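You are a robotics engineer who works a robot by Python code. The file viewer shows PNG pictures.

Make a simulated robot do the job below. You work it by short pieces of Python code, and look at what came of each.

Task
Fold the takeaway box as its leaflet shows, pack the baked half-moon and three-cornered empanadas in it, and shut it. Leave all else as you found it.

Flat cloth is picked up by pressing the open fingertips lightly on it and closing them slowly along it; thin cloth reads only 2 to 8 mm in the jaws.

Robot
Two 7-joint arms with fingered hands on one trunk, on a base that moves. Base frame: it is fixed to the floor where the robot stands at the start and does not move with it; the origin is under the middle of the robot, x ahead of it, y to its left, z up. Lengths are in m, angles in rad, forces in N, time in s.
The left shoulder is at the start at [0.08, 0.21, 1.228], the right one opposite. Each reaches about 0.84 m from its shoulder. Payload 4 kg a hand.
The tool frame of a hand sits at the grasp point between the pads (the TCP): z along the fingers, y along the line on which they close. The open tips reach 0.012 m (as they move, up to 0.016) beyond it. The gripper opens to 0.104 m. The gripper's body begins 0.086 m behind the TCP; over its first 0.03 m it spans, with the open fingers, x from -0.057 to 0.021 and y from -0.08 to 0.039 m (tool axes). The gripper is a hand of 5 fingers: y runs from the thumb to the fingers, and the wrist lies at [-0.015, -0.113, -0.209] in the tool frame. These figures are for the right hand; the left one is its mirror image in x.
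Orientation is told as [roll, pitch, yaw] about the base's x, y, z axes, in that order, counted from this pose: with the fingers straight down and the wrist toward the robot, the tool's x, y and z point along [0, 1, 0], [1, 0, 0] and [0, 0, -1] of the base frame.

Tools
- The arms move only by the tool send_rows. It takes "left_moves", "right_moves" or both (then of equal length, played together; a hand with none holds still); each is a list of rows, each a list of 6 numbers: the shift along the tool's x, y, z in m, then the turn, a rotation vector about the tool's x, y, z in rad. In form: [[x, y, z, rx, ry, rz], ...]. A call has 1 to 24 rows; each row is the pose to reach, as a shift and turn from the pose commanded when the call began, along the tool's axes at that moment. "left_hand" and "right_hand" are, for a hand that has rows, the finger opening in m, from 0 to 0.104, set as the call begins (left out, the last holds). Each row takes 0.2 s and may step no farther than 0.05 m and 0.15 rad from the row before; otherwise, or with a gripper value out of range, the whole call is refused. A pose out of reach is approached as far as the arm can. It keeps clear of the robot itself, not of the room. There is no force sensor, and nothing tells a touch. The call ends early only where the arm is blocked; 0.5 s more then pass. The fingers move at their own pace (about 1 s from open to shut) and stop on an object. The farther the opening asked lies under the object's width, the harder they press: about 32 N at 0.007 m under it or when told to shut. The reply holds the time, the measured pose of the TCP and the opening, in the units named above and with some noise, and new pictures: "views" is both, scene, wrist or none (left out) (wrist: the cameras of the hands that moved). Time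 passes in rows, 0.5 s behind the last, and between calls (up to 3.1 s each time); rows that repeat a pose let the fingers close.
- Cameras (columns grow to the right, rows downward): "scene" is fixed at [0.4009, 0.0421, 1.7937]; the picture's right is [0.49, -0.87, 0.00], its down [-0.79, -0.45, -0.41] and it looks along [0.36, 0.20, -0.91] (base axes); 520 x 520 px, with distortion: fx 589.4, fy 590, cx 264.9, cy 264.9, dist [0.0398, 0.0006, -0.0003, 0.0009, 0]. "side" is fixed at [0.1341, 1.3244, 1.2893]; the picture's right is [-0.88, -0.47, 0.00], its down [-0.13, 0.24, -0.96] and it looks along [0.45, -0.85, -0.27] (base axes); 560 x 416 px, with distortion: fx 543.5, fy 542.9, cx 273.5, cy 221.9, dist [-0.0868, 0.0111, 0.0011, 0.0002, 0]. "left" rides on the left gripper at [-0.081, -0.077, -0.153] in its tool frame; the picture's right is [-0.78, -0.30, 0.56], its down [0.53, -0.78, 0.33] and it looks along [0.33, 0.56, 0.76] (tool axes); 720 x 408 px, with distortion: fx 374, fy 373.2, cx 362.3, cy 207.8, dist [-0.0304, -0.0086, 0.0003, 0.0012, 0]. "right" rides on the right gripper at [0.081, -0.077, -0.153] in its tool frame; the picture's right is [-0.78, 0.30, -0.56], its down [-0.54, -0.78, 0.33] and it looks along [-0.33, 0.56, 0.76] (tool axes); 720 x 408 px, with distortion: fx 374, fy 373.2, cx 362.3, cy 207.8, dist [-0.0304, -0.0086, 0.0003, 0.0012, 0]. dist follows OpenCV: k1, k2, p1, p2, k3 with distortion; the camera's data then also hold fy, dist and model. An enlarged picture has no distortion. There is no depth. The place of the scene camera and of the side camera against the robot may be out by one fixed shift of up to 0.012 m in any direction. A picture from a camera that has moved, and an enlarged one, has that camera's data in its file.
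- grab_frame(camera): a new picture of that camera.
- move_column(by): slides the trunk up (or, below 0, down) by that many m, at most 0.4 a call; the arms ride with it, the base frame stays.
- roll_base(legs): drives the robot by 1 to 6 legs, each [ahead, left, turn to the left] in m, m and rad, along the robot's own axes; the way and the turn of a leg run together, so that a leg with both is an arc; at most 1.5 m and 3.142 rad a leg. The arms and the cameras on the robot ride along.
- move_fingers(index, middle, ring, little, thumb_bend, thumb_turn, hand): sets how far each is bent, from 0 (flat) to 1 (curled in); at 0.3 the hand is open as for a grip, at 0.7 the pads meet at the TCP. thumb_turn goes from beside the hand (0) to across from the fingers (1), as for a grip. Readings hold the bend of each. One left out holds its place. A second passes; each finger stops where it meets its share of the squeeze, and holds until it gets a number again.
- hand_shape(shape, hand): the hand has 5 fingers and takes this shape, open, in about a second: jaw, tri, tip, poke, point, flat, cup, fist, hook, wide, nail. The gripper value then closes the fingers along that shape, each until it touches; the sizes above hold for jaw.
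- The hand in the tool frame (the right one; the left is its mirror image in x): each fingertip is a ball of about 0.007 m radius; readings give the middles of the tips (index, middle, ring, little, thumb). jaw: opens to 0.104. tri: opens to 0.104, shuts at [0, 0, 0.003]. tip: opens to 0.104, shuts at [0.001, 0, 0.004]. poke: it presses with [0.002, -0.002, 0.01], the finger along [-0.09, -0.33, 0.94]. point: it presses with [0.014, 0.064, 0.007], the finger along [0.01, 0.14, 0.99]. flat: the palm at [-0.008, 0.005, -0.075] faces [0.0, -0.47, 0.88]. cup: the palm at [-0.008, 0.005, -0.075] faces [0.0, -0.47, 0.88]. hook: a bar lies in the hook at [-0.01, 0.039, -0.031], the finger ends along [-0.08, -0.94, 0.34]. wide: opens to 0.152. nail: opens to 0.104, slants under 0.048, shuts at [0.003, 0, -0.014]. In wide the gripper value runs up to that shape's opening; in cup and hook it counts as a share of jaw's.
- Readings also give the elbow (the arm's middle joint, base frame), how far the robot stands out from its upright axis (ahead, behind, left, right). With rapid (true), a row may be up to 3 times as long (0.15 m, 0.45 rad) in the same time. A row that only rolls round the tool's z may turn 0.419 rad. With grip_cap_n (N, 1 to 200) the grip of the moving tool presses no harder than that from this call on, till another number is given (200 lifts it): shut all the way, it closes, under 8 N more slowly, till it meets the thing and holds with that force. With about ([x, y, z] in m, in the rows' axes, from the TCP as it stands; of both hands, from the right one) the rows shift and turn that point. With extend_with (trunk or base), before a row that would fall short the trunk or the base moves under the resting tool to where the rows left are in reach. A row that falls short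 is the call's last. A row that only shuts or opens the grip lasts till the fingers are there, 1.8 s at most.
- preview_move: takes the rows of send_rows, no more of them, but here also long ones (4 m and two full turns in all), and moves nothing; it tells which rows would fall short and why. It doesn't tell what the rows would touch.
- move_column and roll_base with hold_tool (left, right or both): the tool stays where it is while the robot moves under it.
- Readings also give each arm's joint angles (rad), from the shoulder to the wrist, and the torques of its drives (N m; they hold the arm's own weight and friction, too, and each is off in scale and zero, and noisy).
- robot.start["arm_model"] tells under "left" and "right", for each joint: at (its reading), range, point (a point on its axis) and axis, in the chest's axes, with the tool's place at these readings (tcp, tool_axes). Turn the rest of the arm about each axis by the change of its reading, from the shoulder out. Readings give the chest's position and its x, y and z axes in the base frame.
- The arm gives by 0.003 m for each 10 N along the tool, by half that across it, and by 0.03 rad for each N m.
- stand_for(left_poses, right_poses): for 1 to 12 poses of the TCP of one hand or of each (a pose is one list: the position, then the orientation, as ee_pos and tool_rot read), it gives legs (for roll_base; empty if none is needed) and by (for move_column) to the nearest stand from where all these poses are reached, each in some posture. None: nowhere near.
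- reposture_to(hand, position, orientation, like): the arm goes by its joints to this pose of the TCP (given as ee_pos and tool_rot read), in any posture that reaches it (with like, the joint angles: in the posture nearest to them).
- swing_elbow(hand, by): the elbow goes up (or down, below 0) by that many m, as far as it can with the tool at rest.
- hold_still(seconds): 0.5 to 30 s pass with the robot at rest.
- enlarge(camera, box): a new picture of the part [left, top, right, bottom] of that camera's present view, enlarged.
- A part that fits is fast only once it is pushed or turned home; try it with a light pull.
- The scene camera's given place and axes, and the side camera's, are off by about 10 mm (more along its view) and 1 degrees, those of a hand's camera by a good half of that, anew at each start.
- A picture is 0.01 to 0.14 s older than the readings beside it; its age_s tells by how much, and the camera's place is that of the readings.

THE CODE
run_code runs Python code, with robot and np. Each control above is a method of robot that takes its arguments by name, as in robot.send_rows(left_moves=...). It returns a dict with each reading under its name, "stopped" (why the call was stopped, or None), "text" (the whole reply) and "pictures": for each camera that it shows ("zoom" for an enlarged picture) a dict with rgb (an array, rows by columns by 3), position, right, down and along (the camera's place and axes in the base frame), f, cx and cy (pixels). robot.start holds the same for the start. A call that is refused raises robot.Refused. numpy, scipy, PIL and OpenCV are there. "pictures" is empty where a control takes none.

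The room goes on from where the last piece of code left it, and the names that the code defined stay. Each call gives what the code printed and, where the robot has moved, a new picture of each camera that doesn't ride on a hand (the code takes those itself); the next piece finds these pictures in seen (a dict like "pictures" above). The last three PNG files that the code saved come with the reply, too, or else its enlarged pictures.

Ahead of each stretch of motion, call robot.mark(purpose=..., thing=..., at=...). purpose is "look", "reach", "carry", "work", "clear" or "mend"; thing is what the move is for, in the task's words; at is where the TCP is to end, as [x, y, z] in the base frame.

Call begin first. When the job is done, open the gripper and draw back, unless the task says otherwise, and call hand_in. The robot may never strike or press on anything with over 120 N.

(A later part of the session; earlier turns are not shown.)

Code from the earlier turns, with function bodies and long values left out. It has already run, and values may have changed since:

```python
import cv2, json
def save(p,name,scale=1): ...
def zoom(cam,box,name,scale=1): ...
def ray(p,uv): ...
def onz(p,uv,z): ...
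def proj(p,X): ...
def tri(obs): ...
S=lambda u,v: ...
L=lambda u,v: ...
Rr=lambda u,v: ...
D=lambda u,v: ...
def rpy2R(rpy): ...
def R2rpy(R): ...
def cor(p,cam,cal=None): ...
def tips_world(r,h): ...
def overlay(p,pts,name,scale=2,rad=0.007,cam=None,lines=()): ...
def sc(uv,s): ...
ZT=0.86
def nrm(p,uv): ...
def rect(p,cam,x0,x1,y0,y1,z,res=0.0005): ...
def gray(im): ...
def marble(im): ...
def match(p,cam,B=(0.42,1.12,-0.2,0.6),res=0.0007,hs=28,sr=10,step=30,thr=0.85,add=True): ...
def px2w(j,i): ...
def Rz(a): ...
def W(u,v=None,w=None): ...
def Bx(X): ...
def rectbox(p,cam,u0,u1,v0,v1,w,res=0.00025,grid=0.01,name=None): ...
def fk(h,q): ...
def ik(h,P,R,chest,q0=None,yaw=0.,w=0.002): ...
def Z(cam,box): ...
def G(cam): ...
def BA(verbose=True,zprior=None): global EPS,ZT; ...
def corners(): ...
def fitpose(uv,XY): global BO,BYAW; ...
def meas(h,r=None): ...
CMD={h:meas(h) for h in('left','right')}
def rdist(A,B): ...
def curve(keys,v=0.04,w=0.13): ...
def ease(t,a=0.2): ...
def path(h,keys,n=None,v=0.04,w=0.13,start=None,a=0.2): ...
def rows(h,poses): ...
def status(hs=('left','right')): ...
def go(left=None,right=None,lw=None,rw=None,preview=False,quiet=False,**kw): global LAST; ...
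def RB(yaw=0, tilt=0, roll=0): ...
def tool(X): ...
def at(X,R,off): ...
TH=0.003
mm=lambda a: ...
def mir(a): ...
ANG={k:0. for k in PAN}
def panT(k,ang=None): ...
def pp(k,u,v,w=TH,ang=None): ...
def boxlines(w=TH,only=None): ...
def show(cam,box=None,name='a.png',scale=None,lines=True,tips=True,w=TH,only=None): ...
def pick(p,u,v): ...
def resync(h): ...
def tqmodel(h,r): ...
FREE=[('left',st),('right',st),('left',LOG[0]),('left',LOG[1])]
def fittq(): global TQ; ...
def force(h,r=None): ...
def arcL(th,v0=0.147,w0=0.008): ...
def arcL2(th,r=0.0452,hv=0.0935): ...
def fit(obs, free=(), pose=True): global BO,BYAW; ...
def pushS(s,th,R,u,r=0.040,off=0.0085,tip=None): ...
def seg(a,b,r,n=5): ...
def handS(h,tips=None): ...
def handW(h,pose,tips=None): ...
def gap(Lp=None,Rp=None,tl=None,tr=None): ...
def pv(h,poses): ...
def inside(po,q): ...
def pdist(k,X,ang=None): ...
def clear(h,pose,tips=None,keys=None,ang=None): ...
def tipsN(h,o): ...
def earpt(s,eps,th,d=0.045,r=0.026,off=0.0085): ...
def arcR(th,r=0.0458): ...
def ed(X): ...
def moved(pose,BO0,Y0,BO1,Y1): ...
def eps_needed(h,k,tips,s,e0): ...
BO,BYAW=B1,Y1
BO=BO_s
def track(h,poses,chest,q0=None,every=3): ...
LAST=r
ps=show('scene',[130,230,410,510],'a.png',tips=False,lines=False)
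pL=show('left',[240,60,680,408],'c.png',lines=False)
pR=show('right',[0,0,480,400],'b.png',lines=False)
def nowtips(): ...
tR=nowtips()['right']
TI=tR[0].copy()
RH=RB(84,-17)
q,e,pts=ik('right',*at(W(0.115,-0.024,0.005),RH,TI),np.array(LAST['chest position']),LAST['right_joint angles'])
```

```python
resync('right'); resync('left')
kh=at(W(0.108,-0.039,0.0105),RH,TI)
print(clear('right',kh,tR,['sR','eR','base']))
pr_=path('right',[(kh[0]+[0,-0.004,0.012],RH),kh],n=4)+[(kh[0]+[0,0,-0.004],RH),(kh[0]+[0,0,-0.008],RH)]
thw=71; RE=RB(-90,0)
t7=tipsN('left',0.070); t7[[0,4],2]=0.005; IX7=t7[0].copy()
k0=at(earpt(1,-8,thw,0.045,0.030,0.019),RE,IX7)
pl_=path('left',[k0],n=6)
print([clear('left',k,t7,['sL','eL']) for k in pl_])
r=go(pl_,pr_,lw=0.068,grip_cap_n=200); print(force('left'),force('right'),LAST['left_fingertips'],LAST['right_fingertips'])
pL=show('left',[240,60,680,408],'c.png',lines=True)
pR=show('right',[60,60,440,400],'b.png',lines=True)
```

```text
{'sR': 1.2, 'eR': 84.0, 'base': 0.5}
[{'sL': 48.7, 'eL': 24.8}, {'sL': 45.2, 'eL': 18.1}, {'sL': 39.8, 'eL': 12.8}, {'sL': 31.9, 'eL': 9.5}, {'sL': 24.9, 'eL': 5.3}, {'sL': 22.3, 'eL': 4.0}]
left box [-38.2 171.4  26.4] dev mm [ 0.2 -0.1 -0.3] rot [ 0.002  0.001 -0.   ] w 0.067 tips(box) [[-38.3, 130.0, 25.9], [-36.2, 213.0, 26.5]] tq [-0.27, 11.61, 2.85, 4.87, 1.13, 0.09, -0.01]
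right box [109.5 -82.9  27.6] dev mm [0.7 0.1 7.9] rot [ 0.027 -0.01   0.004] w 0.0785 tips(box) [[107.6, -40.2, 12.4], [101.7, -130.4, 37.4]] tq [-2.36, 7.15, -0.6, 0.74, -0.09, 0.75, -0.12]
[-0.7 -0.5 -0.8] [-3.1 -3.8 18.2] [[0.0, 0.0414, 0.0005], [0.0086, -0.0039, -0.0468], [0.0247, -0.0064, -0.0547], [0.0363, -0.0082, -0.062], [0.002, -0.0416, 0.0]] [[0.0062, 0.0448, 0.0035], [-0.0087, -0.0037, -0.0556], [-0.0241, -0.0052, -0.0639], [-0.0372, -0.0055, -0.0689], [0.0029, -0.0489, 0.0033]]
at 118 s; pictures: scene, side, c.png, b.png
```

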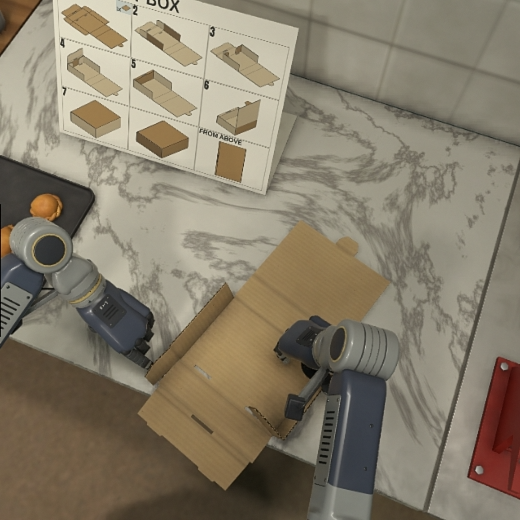

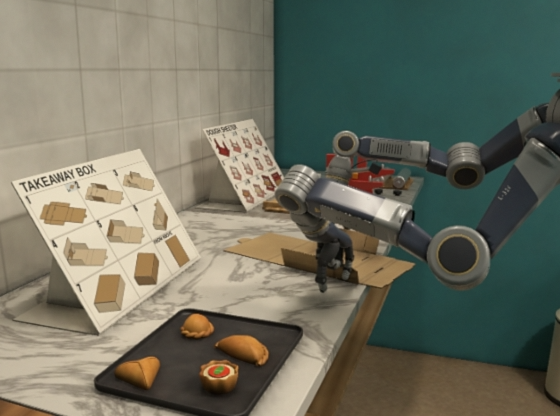

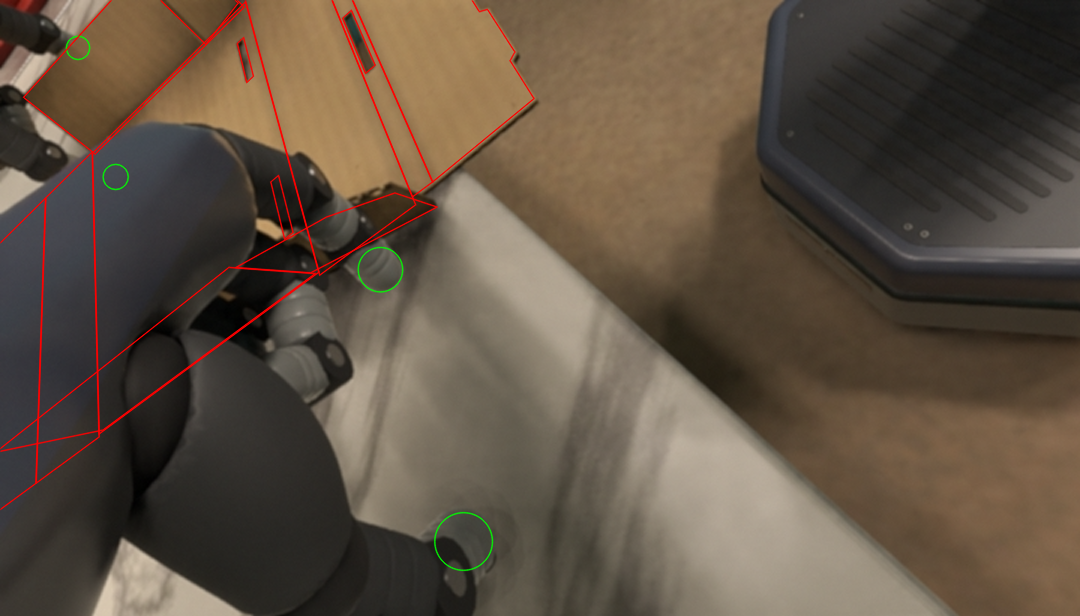

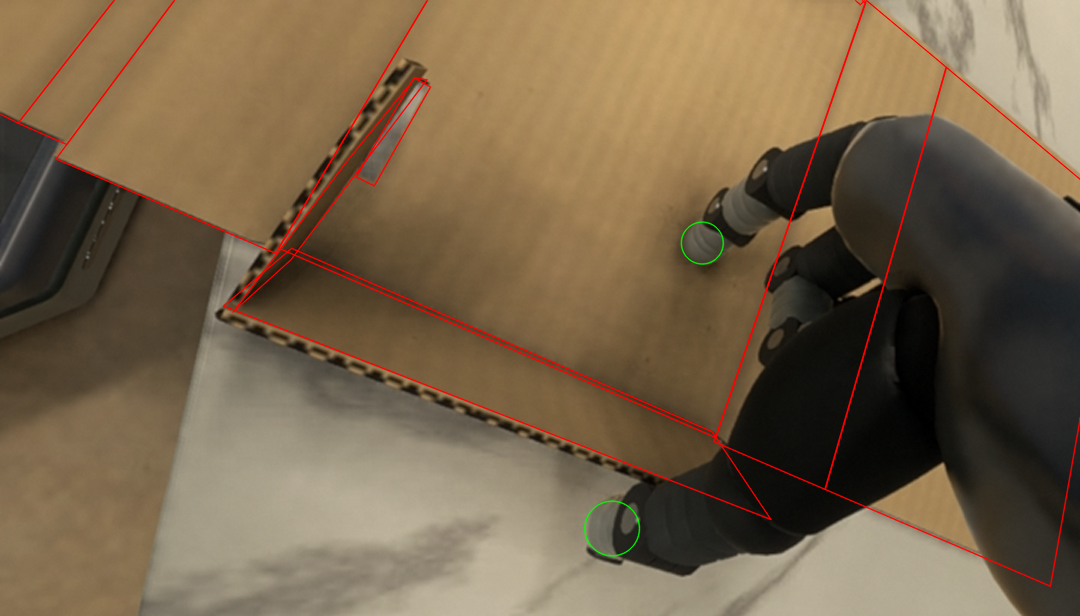

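```python
robot.mark(purpose='work',thing='right side wall of the takeaway box',at=[float(x) for x in meas('right')[0]])
r=robot.move_fingers(hand='right',thumb_bend=0.53); LAST=r; print(r['stopped'],r['right_fingertips'],r['right_bend'])
IX7=np.array(LAST['left_fingertips'][0]); t7=np.array(LAST['left_fingertips'])
sw=[(0,0.045,0.026),(18,0.045,0.026),(36,0.045,0.026),(55,0.045,0.026),(75,0.045,0.026),(95,0.045,0.026),(112,0.044,0.026),(128,0.042,0.027),(140,0.038,0.028)]
pl_=[at(earpt(1,e,thw,d,r_,0.009),RE,IX7) for e,d,r_ in sw]
e=-8
for k in pl_:
    e=eps_needed('left',k,t7,1,e); print(np.round(Bx(k[0]+k[1]@IX7)*1e3),e,clear('left',k,t7,['sL','base','front'],{**ANG,'eL':e}),gap([k],[meas('right')]))
robot.mark(purpose='work',thing='left ear of the takeaway box',at=[float(x) for x in pl_[-1][0]])
r=go(pl_); print(force('left'),force('right'),LAST['left_fingertips'],LAST['right_fingertips'])
ANG['eL']=138; ANG['sR']=87
pL=show('left',[240,60,680,408],'c.png',lines=True)
pR=show('right',[0,0,440,400],'b.png',lines=True)
```

```text
None [[0.0062, 0.0448, 0.0035], [-0.0087, -0.0037, -0.0556], [-0.0241, -0.0052, -0.0639], [-0.0372, -0.0055, -0.0689], [0.006, -0.0212, 0.0002]] [0.41, 0.99, 1.0, 1.0, 0.56, 0.98]
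[-42. 113.  23.] 8.0 {'sL': 5.7, 'base': 43.0, 'front': 18.4} [172.]
[-43.  99.  28.] 26.0 {'sL': 3.2, 'base': 42.8, 'front': 17.9} [161.]
[-39.  86.  32.] 42.0 {'sL': 8.0, 'base': 42.0, 'front': 22.3} [148.]
[-31.  74.  36.] 60.0 {'sL': 11.6, 'base': 38.4, 'front': 26.4} [134.]
[-18.  66.  39.] 78.0 {'sL': 16.6, 'base': 33.6, 'front': 29.5} [120.]
[-3. 61. 41.] 96.0 {'sL': 19.8, 'base': 31.0, 'front': 30.9} [108.]
[11. 63. 40.] 112.0 {'sL': 18.7, 'base': 30.5, 'front': 31.9} [103.]
[21. 68. 40.] 128.0 {'sL': 15.8, 'base': 29.6, 'front': 35.3} [104.]
[26. 76. 38.] 140.0 {'sL': 13.3, 'base': 28.2, 'front': 36.6} [109.]
left box [ 25.9 115.3  38.7] dev mm [-0.2 -1.6  0.1] rot [ 0.     0.001 -0.   ] w 0.0675 tips(box) [[25.8, 72.9, 37.5], [27.9, 156.3, 39.2]] tq [-0.02, 13.22, 2.85, 4.75, 0.83, 0.31, -0.03]
right box [109.9 -83.1  27.3] dev mm [ 1.1 -0.2  7.6] rot [ 0.026 -0.01   0.005] w 0.0509 tips(box) [[108.0, -40.5, 12.1], [99.7, -102.6, 31.7]] tq [-2.62, 7.0, -0.57, 1.41, 0.01, 0.45, 0.01]
[-1.6 -0.8  0.4] [-1.6 -3.8 16.7] [[-0.0001, 0.0424, 0.0012], [0.0086, -0.0039, -0.0468], [0.0247, -0.0064, -0.0547], [0.0363, -0.0082, -0.062], [0.002, -0.041, -0.0005]] [[0.0062, 0.0448, 0.0035], [-0.0087, -0.0037, -0.0556], [-0.0241, -0.0052, -0.0639], [-0.0372, -0.0055, -0.0689], [0.0082, -0.0208, 0.0012]]
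at 121 s; pictures: scene, side, c.png, b.png
```

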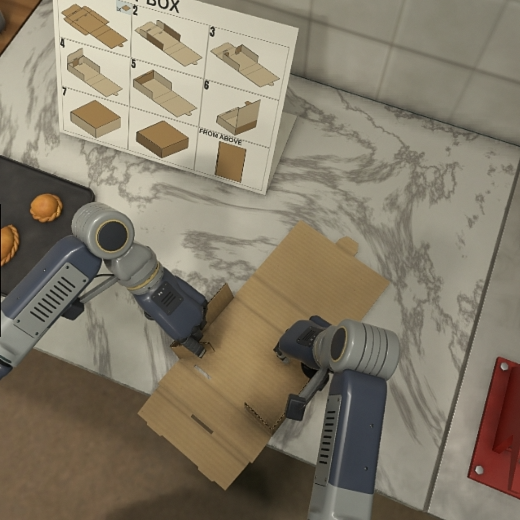

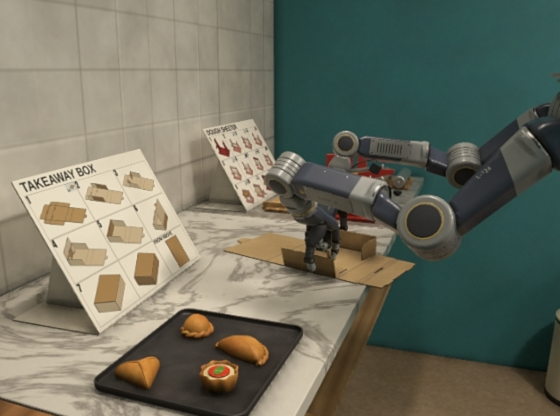

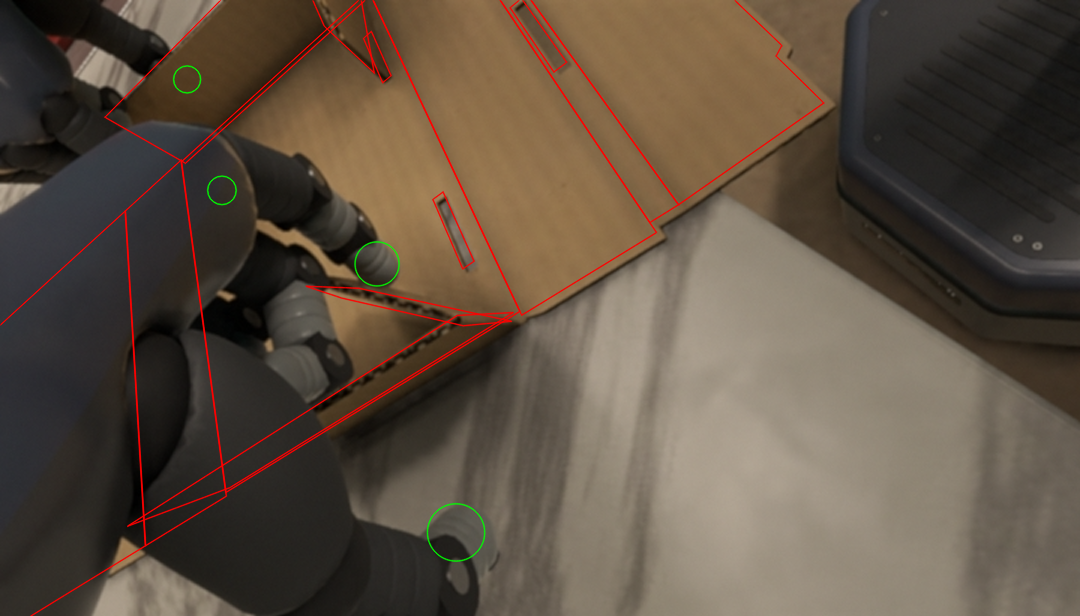

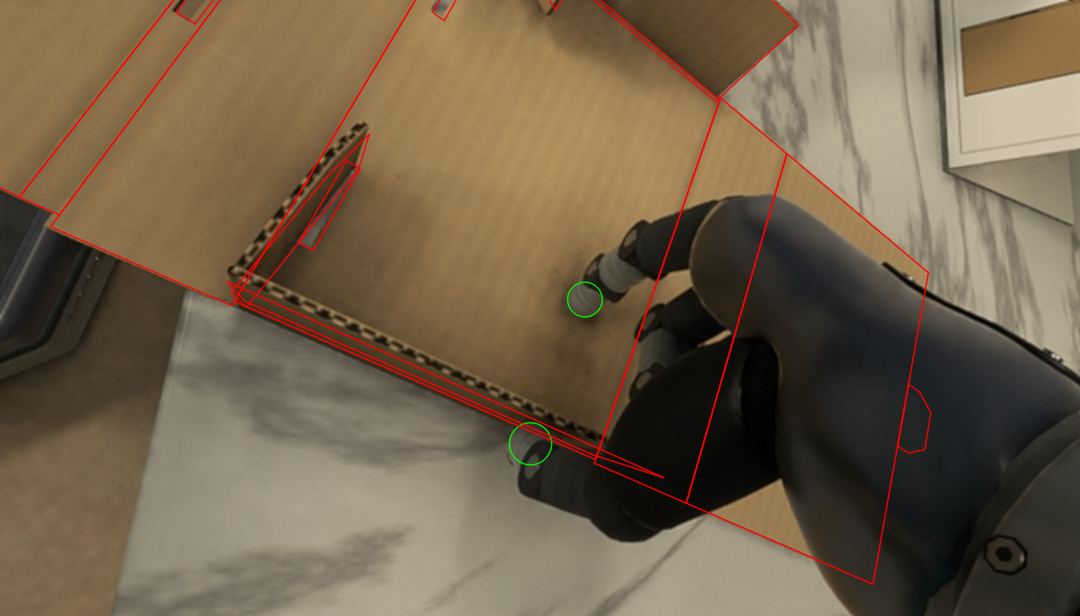

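```python
pl_=[at(earpt(1,e,t,d,r_,0.0085),RE,IX7) for e,t,d,r_ in ((150,70,0.037,0.029),(157,69,0.036,0.030),(160,68,0.036,0.030))]
for k in pl_: print(np.round(Bx(k[0]+k[1]@IX7)*1e3),clear('left',k,t7,['sL','eL'],{**ANG,'eL':157,'sL':68}))
r=go(pl_); print(force('left'),force('right'))
r=robot.move_fingers(hand='right',thumb_bend=0.50); LAST=r; print(r['stopped'],r['right_fingertips'],r['right_bend'])
ANG['eL']=155; ANG['sL']=68
pL=show('left',[240,60,680,408],'c.png',lines=True)
pR=show('right',[0,0,440,400],'b.png',lines=True)
```

```text
[30. 82. 38.] {'sL': 14.0, 'eL': 5.4}
[32. 86. 37.] {'sL': 13.9, 'eL': 0.5}
[33. 88. 37.] {'sL': 11.8, 'eL': -1.9}
left box [ 33.3 128.8  37.3] dev mm [-0.3 -1.  -0.1] rot [ 0.002  0.001 -0.   ] w 0.0672 tips(box) [[33.0, 89.0, 36.6], [33.5, 171.1, 37.8]] tq [0.06, 13.26, 2.58, 5.2, 0.88, 0.13, 0.02]
right box [110.  -83.1  27.3] dev mm [ 1.2 -0.2  7.6] rot [ 0.026 -0.01   0.005] w 0.0509 tips(box) [[108.1, -40.4, 12.1], [99.8, -102.6, 31.7]] tq [-2.66, 6.89, -0.67, 0.99, -0.01, 0.5, 0.02]
[-0.9 -0.9 -0. ] [-1.9 -3.9 17.6]
None [[0.0053, 0.0461, 0.0034], [-0.0087, -0.0037, -0.0556], [-0.0241, -0.0052, -0.0639], [-0.0372, -0.0055, -0.0689], [0.0082, -0.0208, 0.0012]] [0.4, 0.99, 1.0, 1.0, 0.57, 0.98]
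at 124 s; pictures: scene, side, c.png, b.png
```

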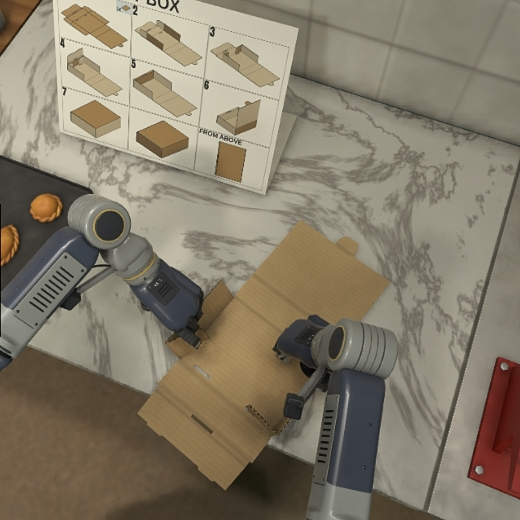

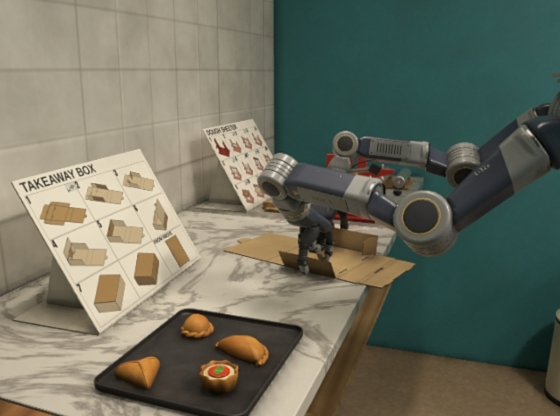

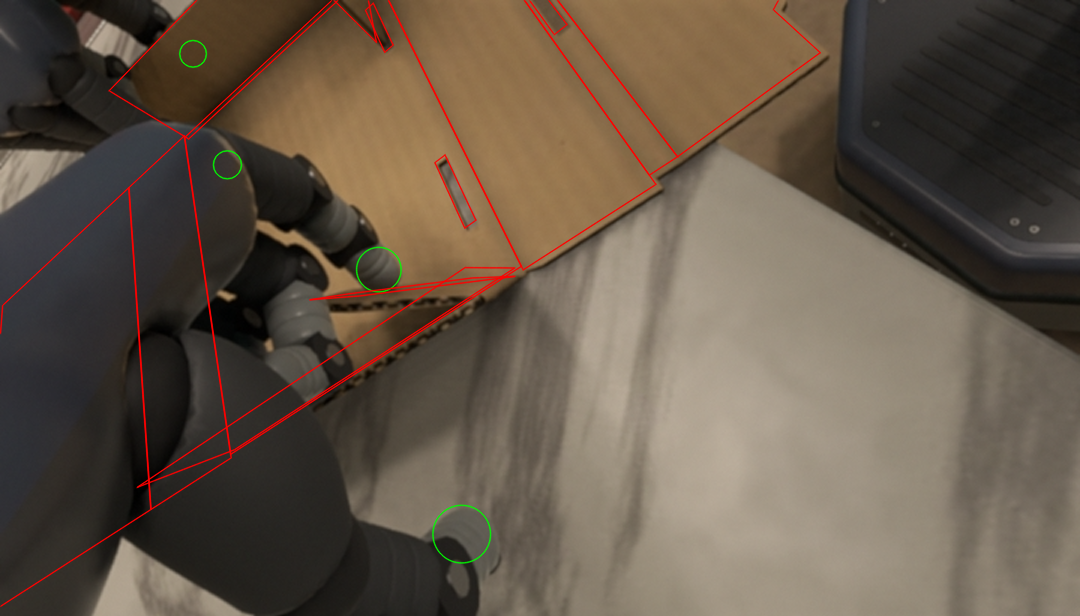

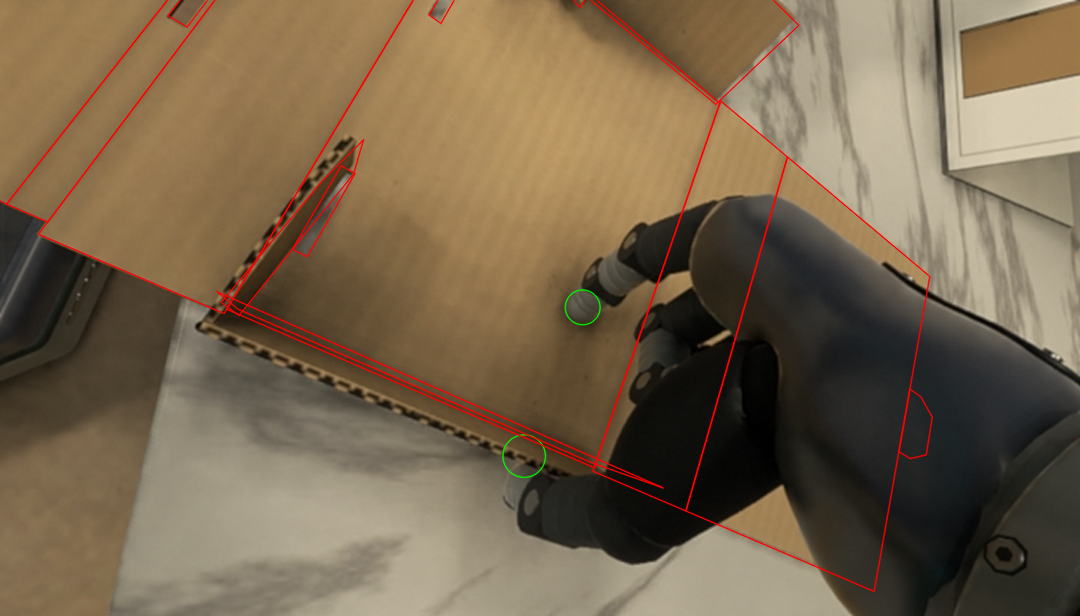

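```python
resync('left')
pl_=path('left',[at(W(0.024,0.074,0.05),RE,IX7),at(W(0.0,0.066,0.085),RB(-82,2),IX7),(W(-0.10,0.075,0.085),RB(-42,12))],n=9)
robot.mark(purpose='reach',thing='front wall of the takeaway box',at=[float(x) for x in W(-0.14,0,-0.04)])
r=go(pl_); print(force('left'),force('right'),LAST['right_fingertips'][4])
FREE.append(('left',r)); fittq()
r=robot.hand_shape(shape='jaw',hand='left'); LAST=r; print(r['left_fingertips'],r['left_width'])
ps=show('scene',[160,270,370,480],'a.png',tips=False,lines=False)
pL=show('left',[240,0,720,300],'c.png',lines=False)
pR=show('right',[0,0,440,400],'b.png',lines=False)
```

```text
left box [-100.9   75.9   84.3] dev mm [-0.8  1.1 -0.7] rot [-0.001  0.004 -0.   ] w 0.0673 tips(box) [[-70.8, 48.9, 92.1], [-130.5, 103.8, 75.8]] tq [-0.49, 5.06, 0.53, 4.96, 1.07, 0.77, -0.01]
right box [109.5 -84.2  25.3] dev mm [ 0.5 -1.2  5.6] rot [ 0.023 -0.008  0.003] w 0.0523 tips(box) [[108.6, -40.4, 9.6], [98.5, -103.2, 32.0]] tq [-2.49, 8.11, -0.47, 1.56, 0.0, 0.54, 0.0]
[0.1 0.5 0.6] [-2.  -3.6 15.5] [0.009, -0.0211, -0.001]
[[-0.0061, 0.0582, 0.0035], [0.011, 0.055, 0.0041], [0.0293, 0.0511, 0.002], [0.0433, 0.0455, -0.0152], [-0.0002, -0.0601, 0.0022]] 0.1018
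at 128 s; pictures: scene, side, a.png, c.png, b.png
```

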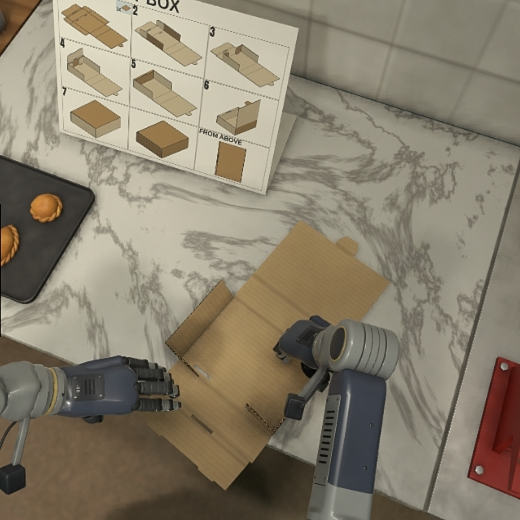

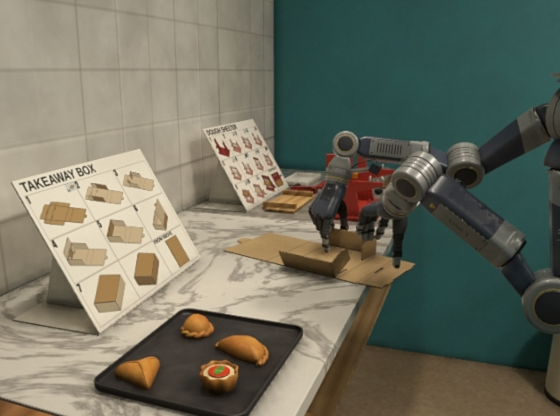

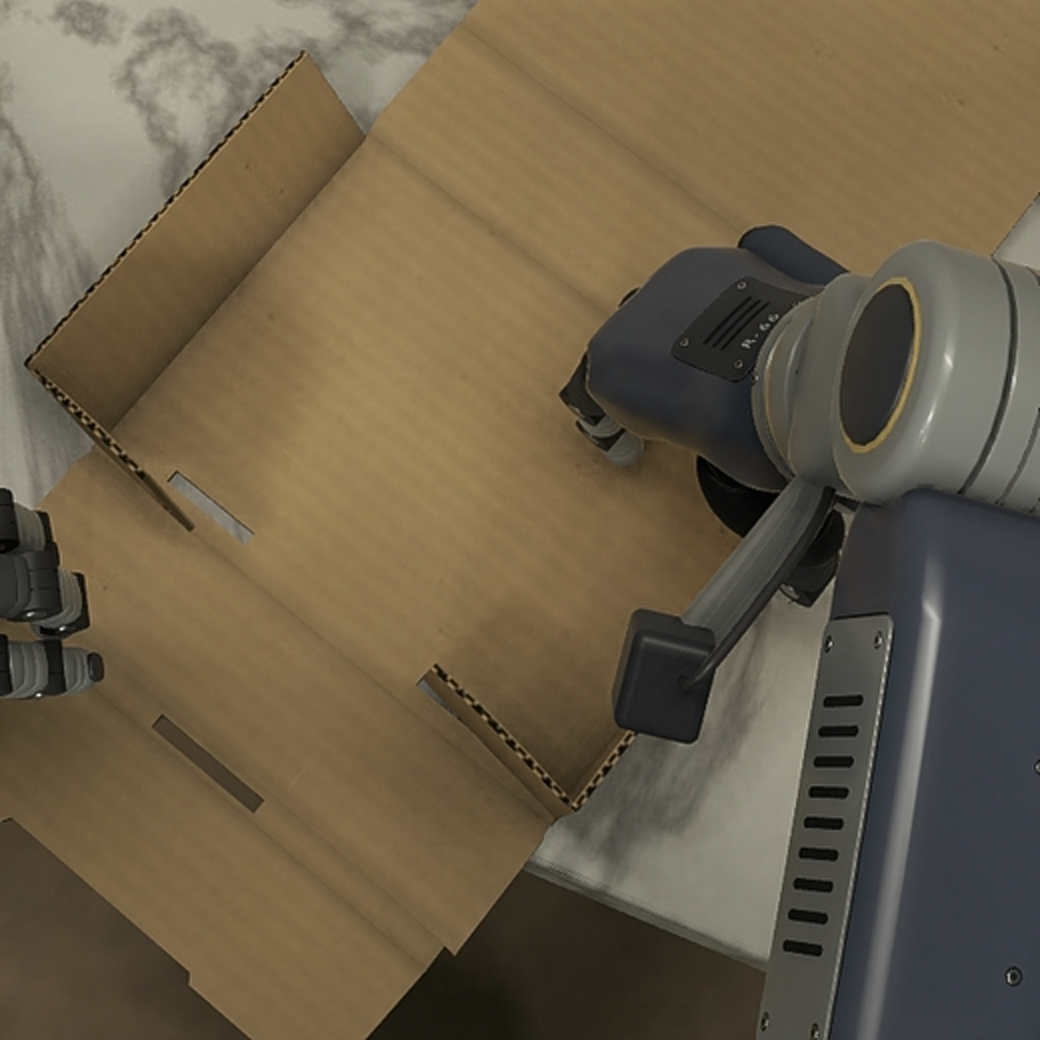

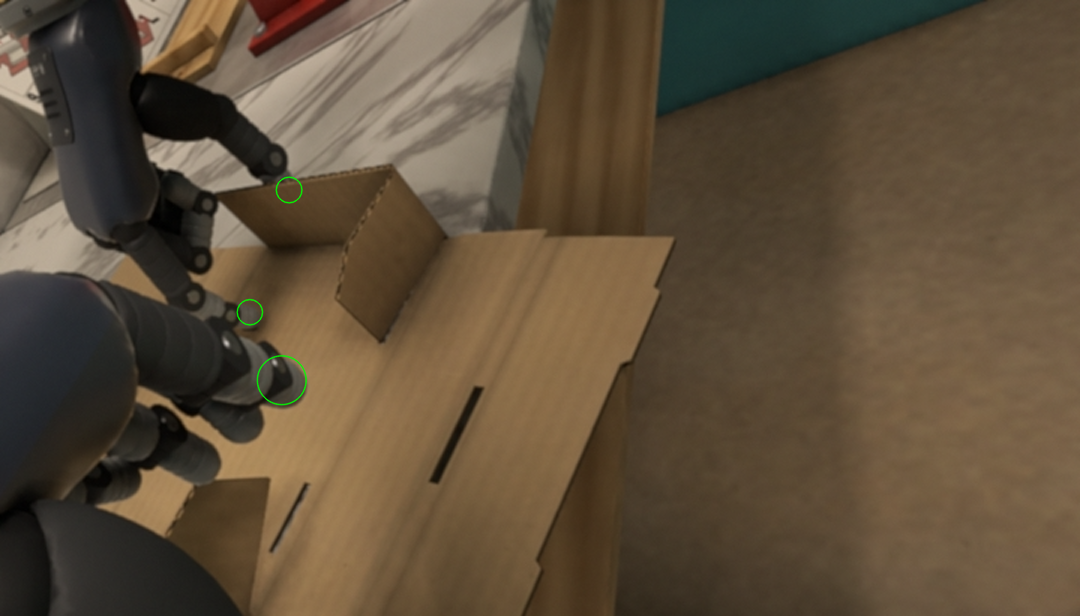

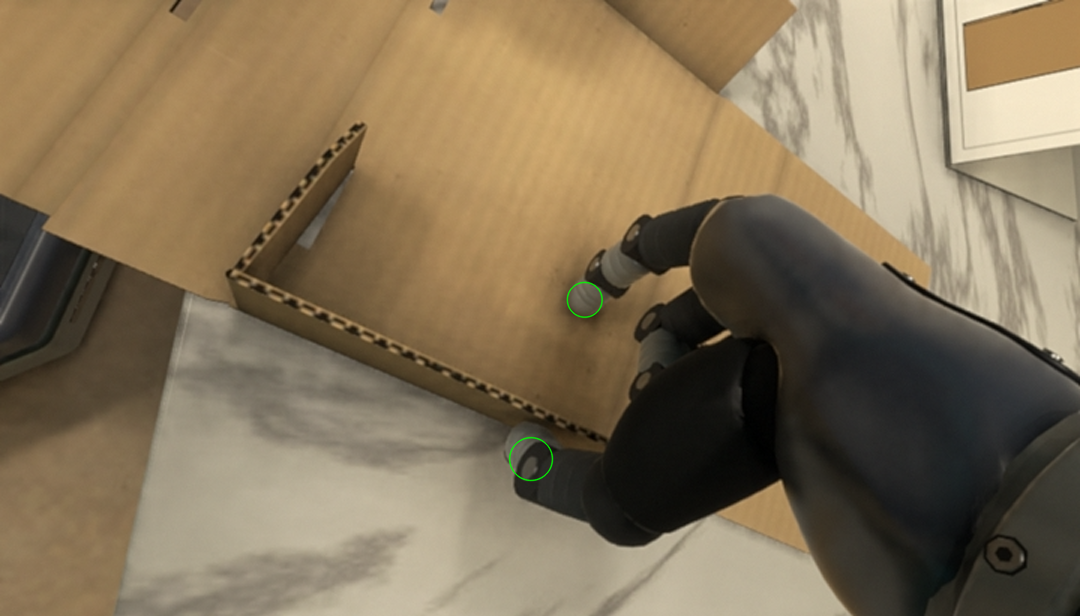

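```python
ANG.update(sL=60,eL=90,sR=90,eR=97)
fit([(ps,{'sLb':(304,53,.0015),'sLf':(27,365,.0015),'eLin':(192,528,.0015),'bL':(367,136),'slotLL':(171,476),'slotLR':(251,540),'tsL':(158,720),'tsR':(259,806),'frontR':(457,954),'sRf':(575,808,.0015),'eRout':(437,668,.0015)}),(pR,{'sRf':(231,273,.0015),'eRout':(362,125,.0015)}),(pL,{'sRf':(390,166,.0015),'eRin':(382,340,.0015),'eLin':(268,479,.0015)})],['sL','eL','sR','eR'])
print(nowtips()['right'][[0,4]])
pR=show('right',[0,0,440,400],'b.png',lines=True)
```

```text
box [0.5263 0.1695 0.8497] -8.15 {'sL': np.float64(60.0), 'sR': np.float64(89.1), 'eL': np.float64(84.5), 'eR': np.float64(97.0)} res {'sLb': 0.2, 'sLf': 0.5, 'eLin': 1.6, 'bL': 0.3, 'slotLL': 0.6, 'slotLR': 0.1, 'tsL': 0.6, 'tsR': 0.3, 'frontR': 0.6, 'sRf': 2.9, 'eRout': 0.7, 'eRin': 3.8}
[[ 0.0068  0.0463  0.004 ]
 [ 0.0091 -0.0212  0.0006]]
at 128 s; pictures: scene, side, b.png
```

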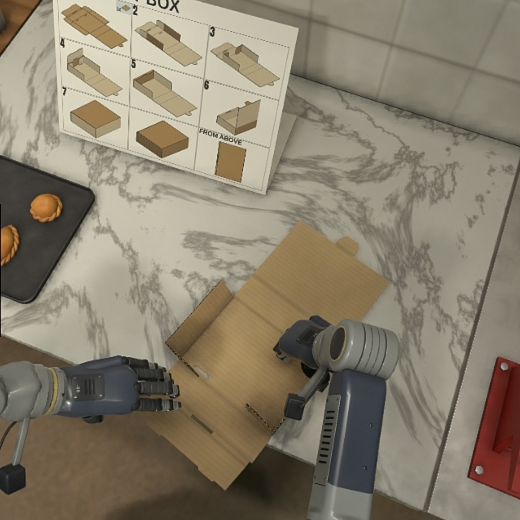

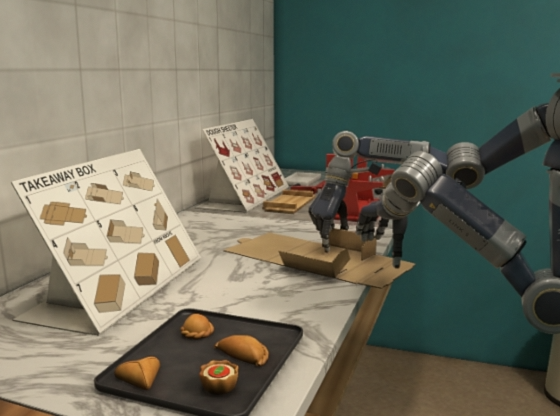

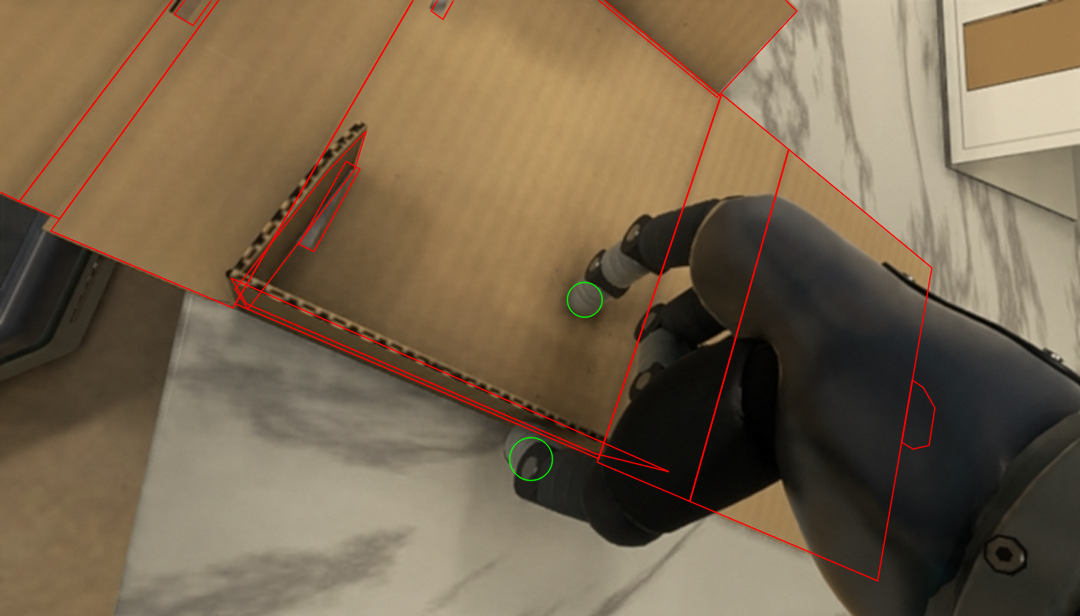

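```python
ANG['sR']=90.5
def tipsJ(h,o):
    s=-1 if h=='left' else 1; y=o/2+0.007; z=np.interp(o,[0,0.05,0.104],[0.004,0.006,0.0035])
    return np.array([[0.006*s,y,z],[-.011*s,y,z+.0005],[-.028*s,y+.001,z-.004],[-.043*s,y,z-.019],[0,-y,z-.001]])
VH=0.0
def fingerpose(u,w,tilt,o,v=None,yaw=0):
    t=tipsJ('left',o); return at(W(u,VH if v is None else v,w),RB(yaw,tilt),[0,t[0,1],t[0,2]])
def lift(phi,r,tilt,o):
    p=np.radians(phi); t=tipsJ('left',o); lo,hi=0.0,0.06
    f=lambda n:fingerpose(-r*np.cos(p)-n*np.sin(p),0.0015+r*np.sin(p)-n*np.cos(p),tilt,o)
    n=0.05
    while n>0.005 and clear('left',f(n),t,['inner','strip'],{**ANG,'front':phi,'strip':0,'inner':0})['inner']>0: n-=0.0005
    return f(n),n
resync('left')
A=[lift(p,r,t,0.104) for p,r,t in ((0,0.086,35),(8,0.086,35),(18,0.086,34),(30,0.086,32),(42,0.086,30),(54,0.087,27),(64,0.088,24))]
print([round(n*1e3,1) for k,n in A]); A=[k for k,n in A]
tJ=tipsJ('left',0.104)
k0=A[0]; ap=path('left',[fingerpose(-0.125,0.035,28,0.104,v=0.02,yaw=-15),fingerpose(-0.122,-0.012,35,0.104),(k0[0]+Rz(BYAW)@[-0.008,0,-0.002],k0[1])],n=11)
for k in ap+A:
    X,r_=handW('left',k,tJ); low=X[:,2]-r_<ZT+0.001
    print(np.round(Bx(k[0]+k[1]@tJ[0])*1e3),clear('left',k,tJ,['inner','eL','sL']),'edge',round(1e3*(-ed(X[low])-r_[low]).min()) if low.any() else None,gap([k],[meas('right')],tJ))
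go(ap+A,preview=True)
```

```text
[39.0, 34.5, 25.0, 20.0, 16.5, 12.5, 10.0]
[-66.  32.  91.] {'inner': 73.4, 'eL': 45.2, 'sL': 83.0} edge None [159.]
[-81.  30.  86.] {'inner': 75.1, 'eL': 55.8, 'sL': 88.1} edge None [173.]
[-100.   27.   76.] {'inner': 65.2, 'eL': 72.9, 'sL': 99.3} edge None [188.]
[-115.   23.   64.] {'inner': 53.5, 'eL': 89.0, 'sL': 111.8} edge None [201.]
[-124.   19.   51.] {'inner': 42.0, 'eL': 101.2, 'sL': 122.4} edge 147 [212.]
[-127.   15.   37.] {'inner': 30.5, 'eL': 107.0, 'sL': 128.0} edge 155 [221.]
[-125.    8.   21.] {'inner': 18.3, 'eL': 109.4, 'sL': 128.7} edge 158 [221.]
[-123.   -1.    3.] {'inner': 11.0, 'eL': 115.1, 'sL': 132.7} edge 61 [220.]
[-120.   -7.  -18.] {'inner': 15.5, 'eL': 120.6, 'sL': 135.0} edge 61 [218.]
[-101.   -7.  -34.] {'inner': 8.1, 'eL': 111.7, 'sL': 120.8} edge 43 [203.]
[-94.  -6. -39.] {'inner': 4.9, 'eL': 107.7, 'sL': 115.0} edge 36 [197.]
[-86.  -6. -37.] {'inner': 0.0, 'eL': 99.8, 'sL': 107.6} edge 28 [189.]
[-90.  -6. -21.] {'inner': -8.2, 'eL': 95.3, 'sL': 108.8} edge 32 [189.]
[-90.  -6.   4.] {'inner': -6.1, 'eL': 85.1, 'sL': 107.9} edge 34 [186.]
[-84.  -6.  27.] {'inner': 16.8, 'eL': 76.5, 'sL': 107.3} edge 129 [178.]
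[-75.  -6.  47.] {'inner': 36.4, 'eL': 68.9, 'sL': 106.6} edge 122 [168.]
[-61.  -6.  65.] {'inner': 54.1, 'eL': 60.1, 'sL': 104.2} edge None [151.]
[-48.  -6.  76.] {'inner': 50.9, 'eL': 52.4, 'sL': 100.4} edge None [137.]
18 rows: left hand would fall short: row 14 (row 14: the arm would meet the robot's body; short by 0.005 m and 0.0 rad; another posture of the arm reaches the last pose; with extend_with the robot looks for a place from which the rows are in reach)
left fingertips at the last pose, as now bent (base frame): [[0.478, 0.171, 0.926], [0.48, 0.188, 0.925], [0.478, 0.205, 0.925], [0.471, 0.222, 0.941], [0.372, 0.192, 0.88]]
at 128 s; pictures: scene, side
```

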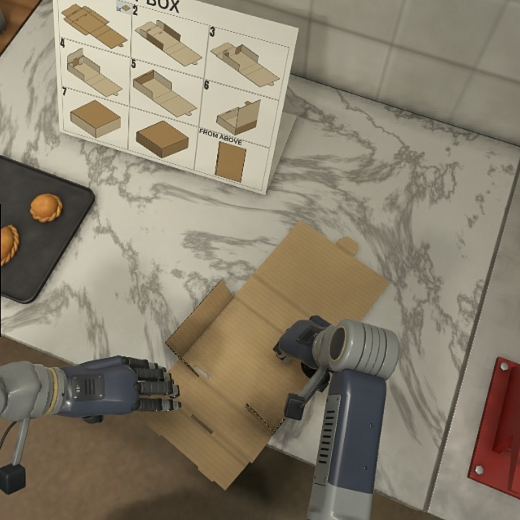

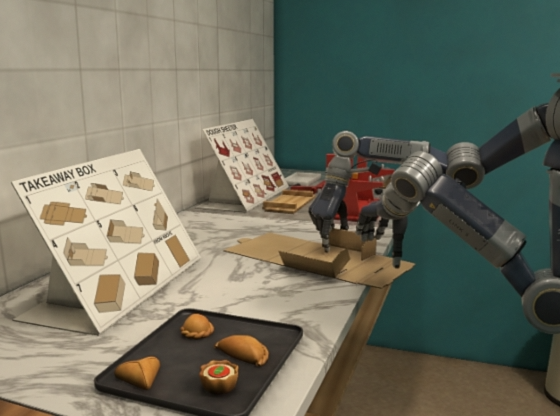

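```python
def lift(phi,r,tilt,o,yaw=0):
    p=np.radians(phi); t=tipsJ('left',o)
    f=lambda n:fingerpose(-r*np.cos(p)-n*np.sin(p),0.0015+r*np.sin(p)-n*np.cos(p),tilt,o,yaw=yaw)
    n=0.05
    while n>0.005 and clear('left',f(n),t,['inner','strip'],{**ANG,'front':phi,'strip':0,'inner':0})['inner']>0: n-=0.0005
    return f(n),n
def rollpose(g,tilt,o,s=0.040,yaw=0):
    if g<=90:
        a=np.radians(g); return fingerpose(s*np.sin(a)-0.0085*np.cos(a),0.05+s*np.cos(a)+0.0085*np.sin(a),tilt,o,yaw=yaw)
    a=np.radians(g-90); s=s-0.0095; return fingerpose(0.0095+s*np.cos(a)+0.0085*np.sin(a),0.05-s*np.sin(a)+0.0085*np.cos(a),tilt,o,yaw=yaw)
for VH,yw in ((0.015,0),(0.015,-8),(0.02,-12)):
    A=[lift(p,r,t,0.104,y) for p,r,t,y in ((0,0.092,33,yw),(8,0.091,33,yw),(18,0.090,32,yw),(30,0.089,30,yw),(42,0.088,28,yw*.8),(54,0.088,25,yw*.5),(64,0.088,22,yw*.3))]
    print(VH,yw,[round(n*1e3,1) for k,n in A]); A=[k for k,n in A]
    k0=A[0]; ap=path('left',[fingerpose(-0.12,0.035,26,0.104,v=VH+0.012,yaw=yw-12),fingerpose(-0.119,-0.006,33,0.104,yaw=yw),(k0[0]+Rz(BYAW)@[-0.006,0,-0.002],k0[1])],n=10)
    rest=[lift(78,0.088,20,0.042)[0],rollpose(0,20,0.042),rollpose(30,20,0.042),rollpose(60,22,0.042),rollpose(90,24,0.042),rollpose(120,12,0.04),rollpose(170,0,0.015)]
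    pv('left',ap+A+rest)
print(gap(rest,[meas('right')],tipsJ('left',0.042)))
```

```text
0.015 0 [37.5, 28.5, 24.5, 20.5, 17.5, 14.0, 11.5]
Traceback (most recent call last):
  File "code75", line 17, in <module>
    pv('left',ap+A+rest)
    ~~^^^^^^^^^^^^^^^^^^
  File "code41", line 5, in pv
    r=robot.preview_move(**{h+'_moves':rows(h,poses)}); print(h,r['text'].split('\n')[0])
Refused: the rows must be a list of 1 to 24 entries
at 128 s; pictures: none, as the robot has not moved
```

```python
import inspect
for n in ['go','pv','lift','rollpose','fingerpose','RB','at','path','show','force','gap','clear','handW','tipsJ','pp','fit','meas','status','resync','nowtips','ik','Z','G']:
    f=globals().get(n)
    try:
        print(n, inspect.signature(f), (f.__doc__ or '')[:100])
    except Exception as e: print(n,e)
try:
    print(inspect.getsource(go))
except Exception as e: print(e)
print(ANG, BO, BYAW)
p1=show('scene',[100,60,420,380],'a.png')
p2=show('side',[200,100,480,310],'b.png')
```

```text
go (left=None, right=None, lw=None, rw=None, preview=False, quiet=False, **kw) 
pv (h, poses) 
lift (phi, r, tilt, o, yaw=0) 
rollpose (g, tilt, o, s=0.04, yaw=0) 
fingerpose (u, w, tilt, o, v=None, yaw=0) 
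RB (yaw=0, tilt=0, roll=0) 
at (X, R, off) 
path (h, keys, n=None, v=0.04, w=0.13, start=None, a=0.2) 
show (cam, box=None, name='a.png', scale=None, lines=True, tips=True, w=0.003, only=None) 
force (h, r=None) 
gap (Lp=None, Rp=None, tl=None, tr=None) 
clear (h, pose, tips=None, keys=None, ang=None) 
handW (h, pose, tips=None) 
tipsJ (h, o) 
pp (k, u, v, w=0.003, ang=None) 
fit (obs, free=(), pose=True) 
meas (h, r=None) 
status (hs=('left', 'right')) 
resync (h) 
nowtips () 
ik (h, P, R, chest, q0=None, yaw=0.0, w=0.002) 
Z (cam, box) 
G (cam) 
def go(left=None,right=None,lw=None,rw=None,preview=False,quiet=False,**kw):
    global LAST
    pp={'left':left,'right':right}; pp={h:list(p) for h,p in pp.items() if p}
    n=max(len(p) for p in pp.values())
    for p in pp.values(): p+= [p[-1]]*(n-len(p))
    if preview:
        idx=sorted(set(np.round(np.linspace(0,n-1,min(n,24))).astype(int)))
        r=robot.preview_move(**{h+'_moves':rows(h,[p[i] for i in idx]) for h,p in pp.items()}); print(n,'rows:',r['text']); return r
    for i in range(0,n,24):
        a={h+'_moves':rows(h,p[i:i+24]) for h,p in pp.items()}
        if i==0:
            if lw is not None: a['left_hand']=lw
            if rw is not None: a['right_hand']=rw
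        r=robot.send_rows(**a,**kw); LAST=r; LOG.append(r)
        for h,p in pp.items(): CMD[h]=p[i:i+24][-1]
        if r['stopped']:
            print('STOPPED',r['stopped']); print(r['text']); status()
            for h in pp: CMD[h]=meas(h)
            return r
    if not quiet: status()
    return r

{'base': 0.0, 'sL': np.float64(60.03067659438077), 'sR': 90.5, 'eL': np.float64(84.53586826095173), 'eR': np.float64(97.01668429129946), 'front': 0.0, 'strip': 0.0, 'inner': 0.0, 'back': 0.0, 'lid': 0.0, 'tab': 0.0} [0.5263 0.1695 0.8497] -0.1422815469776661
at 128 s; pictures: a.png, b.png
```

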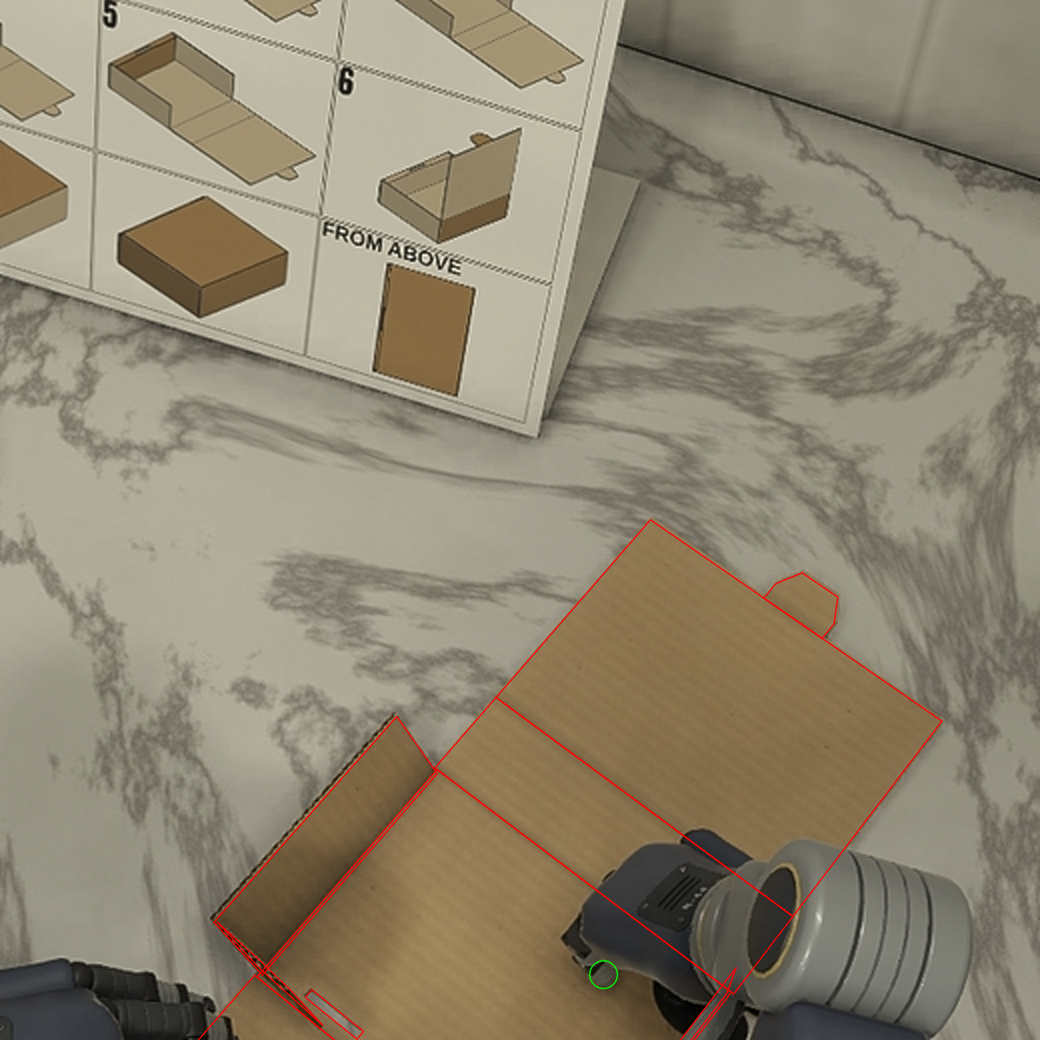

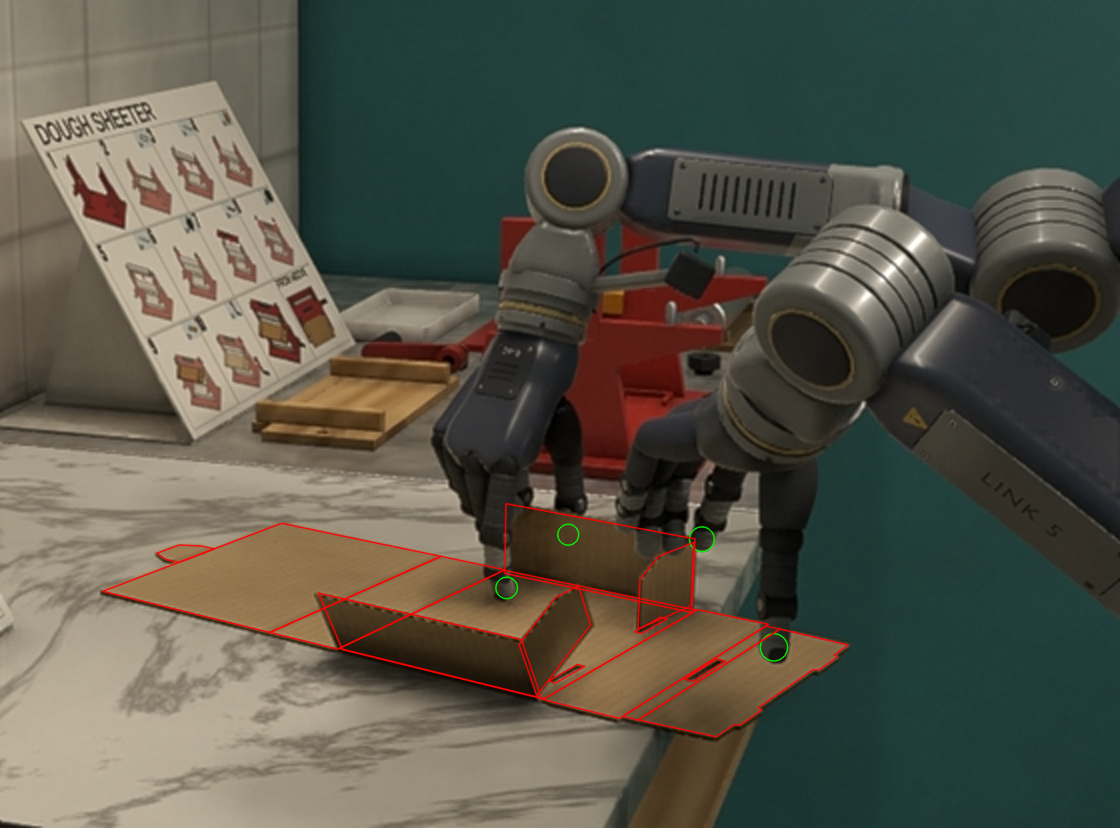

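```python
print(nowtips())
```

```text
{'left': array([[-0.0057,  0.0581,  0.0031],
       [ 0.0113,  0.0577,  0.004 ],
       [ 0.0287,  0.0543,  0.0022],
       [ 0.0437,  0.0509, -0.0159],
       [ 0.0013, -0.0591,  0.0016]]), 'right': array([[ 0.0068,  0.0463,  0.004 ],
       [-0.0079, -0.0024, -0.0553],
       [-0.0244, -0.0047, -0.063 ],
       [-0.0365, -0.0052, -0.0681],
       [ 0.0091, -0.0212,  0.0006]])}
at 128 s; pictures: scene, side
```

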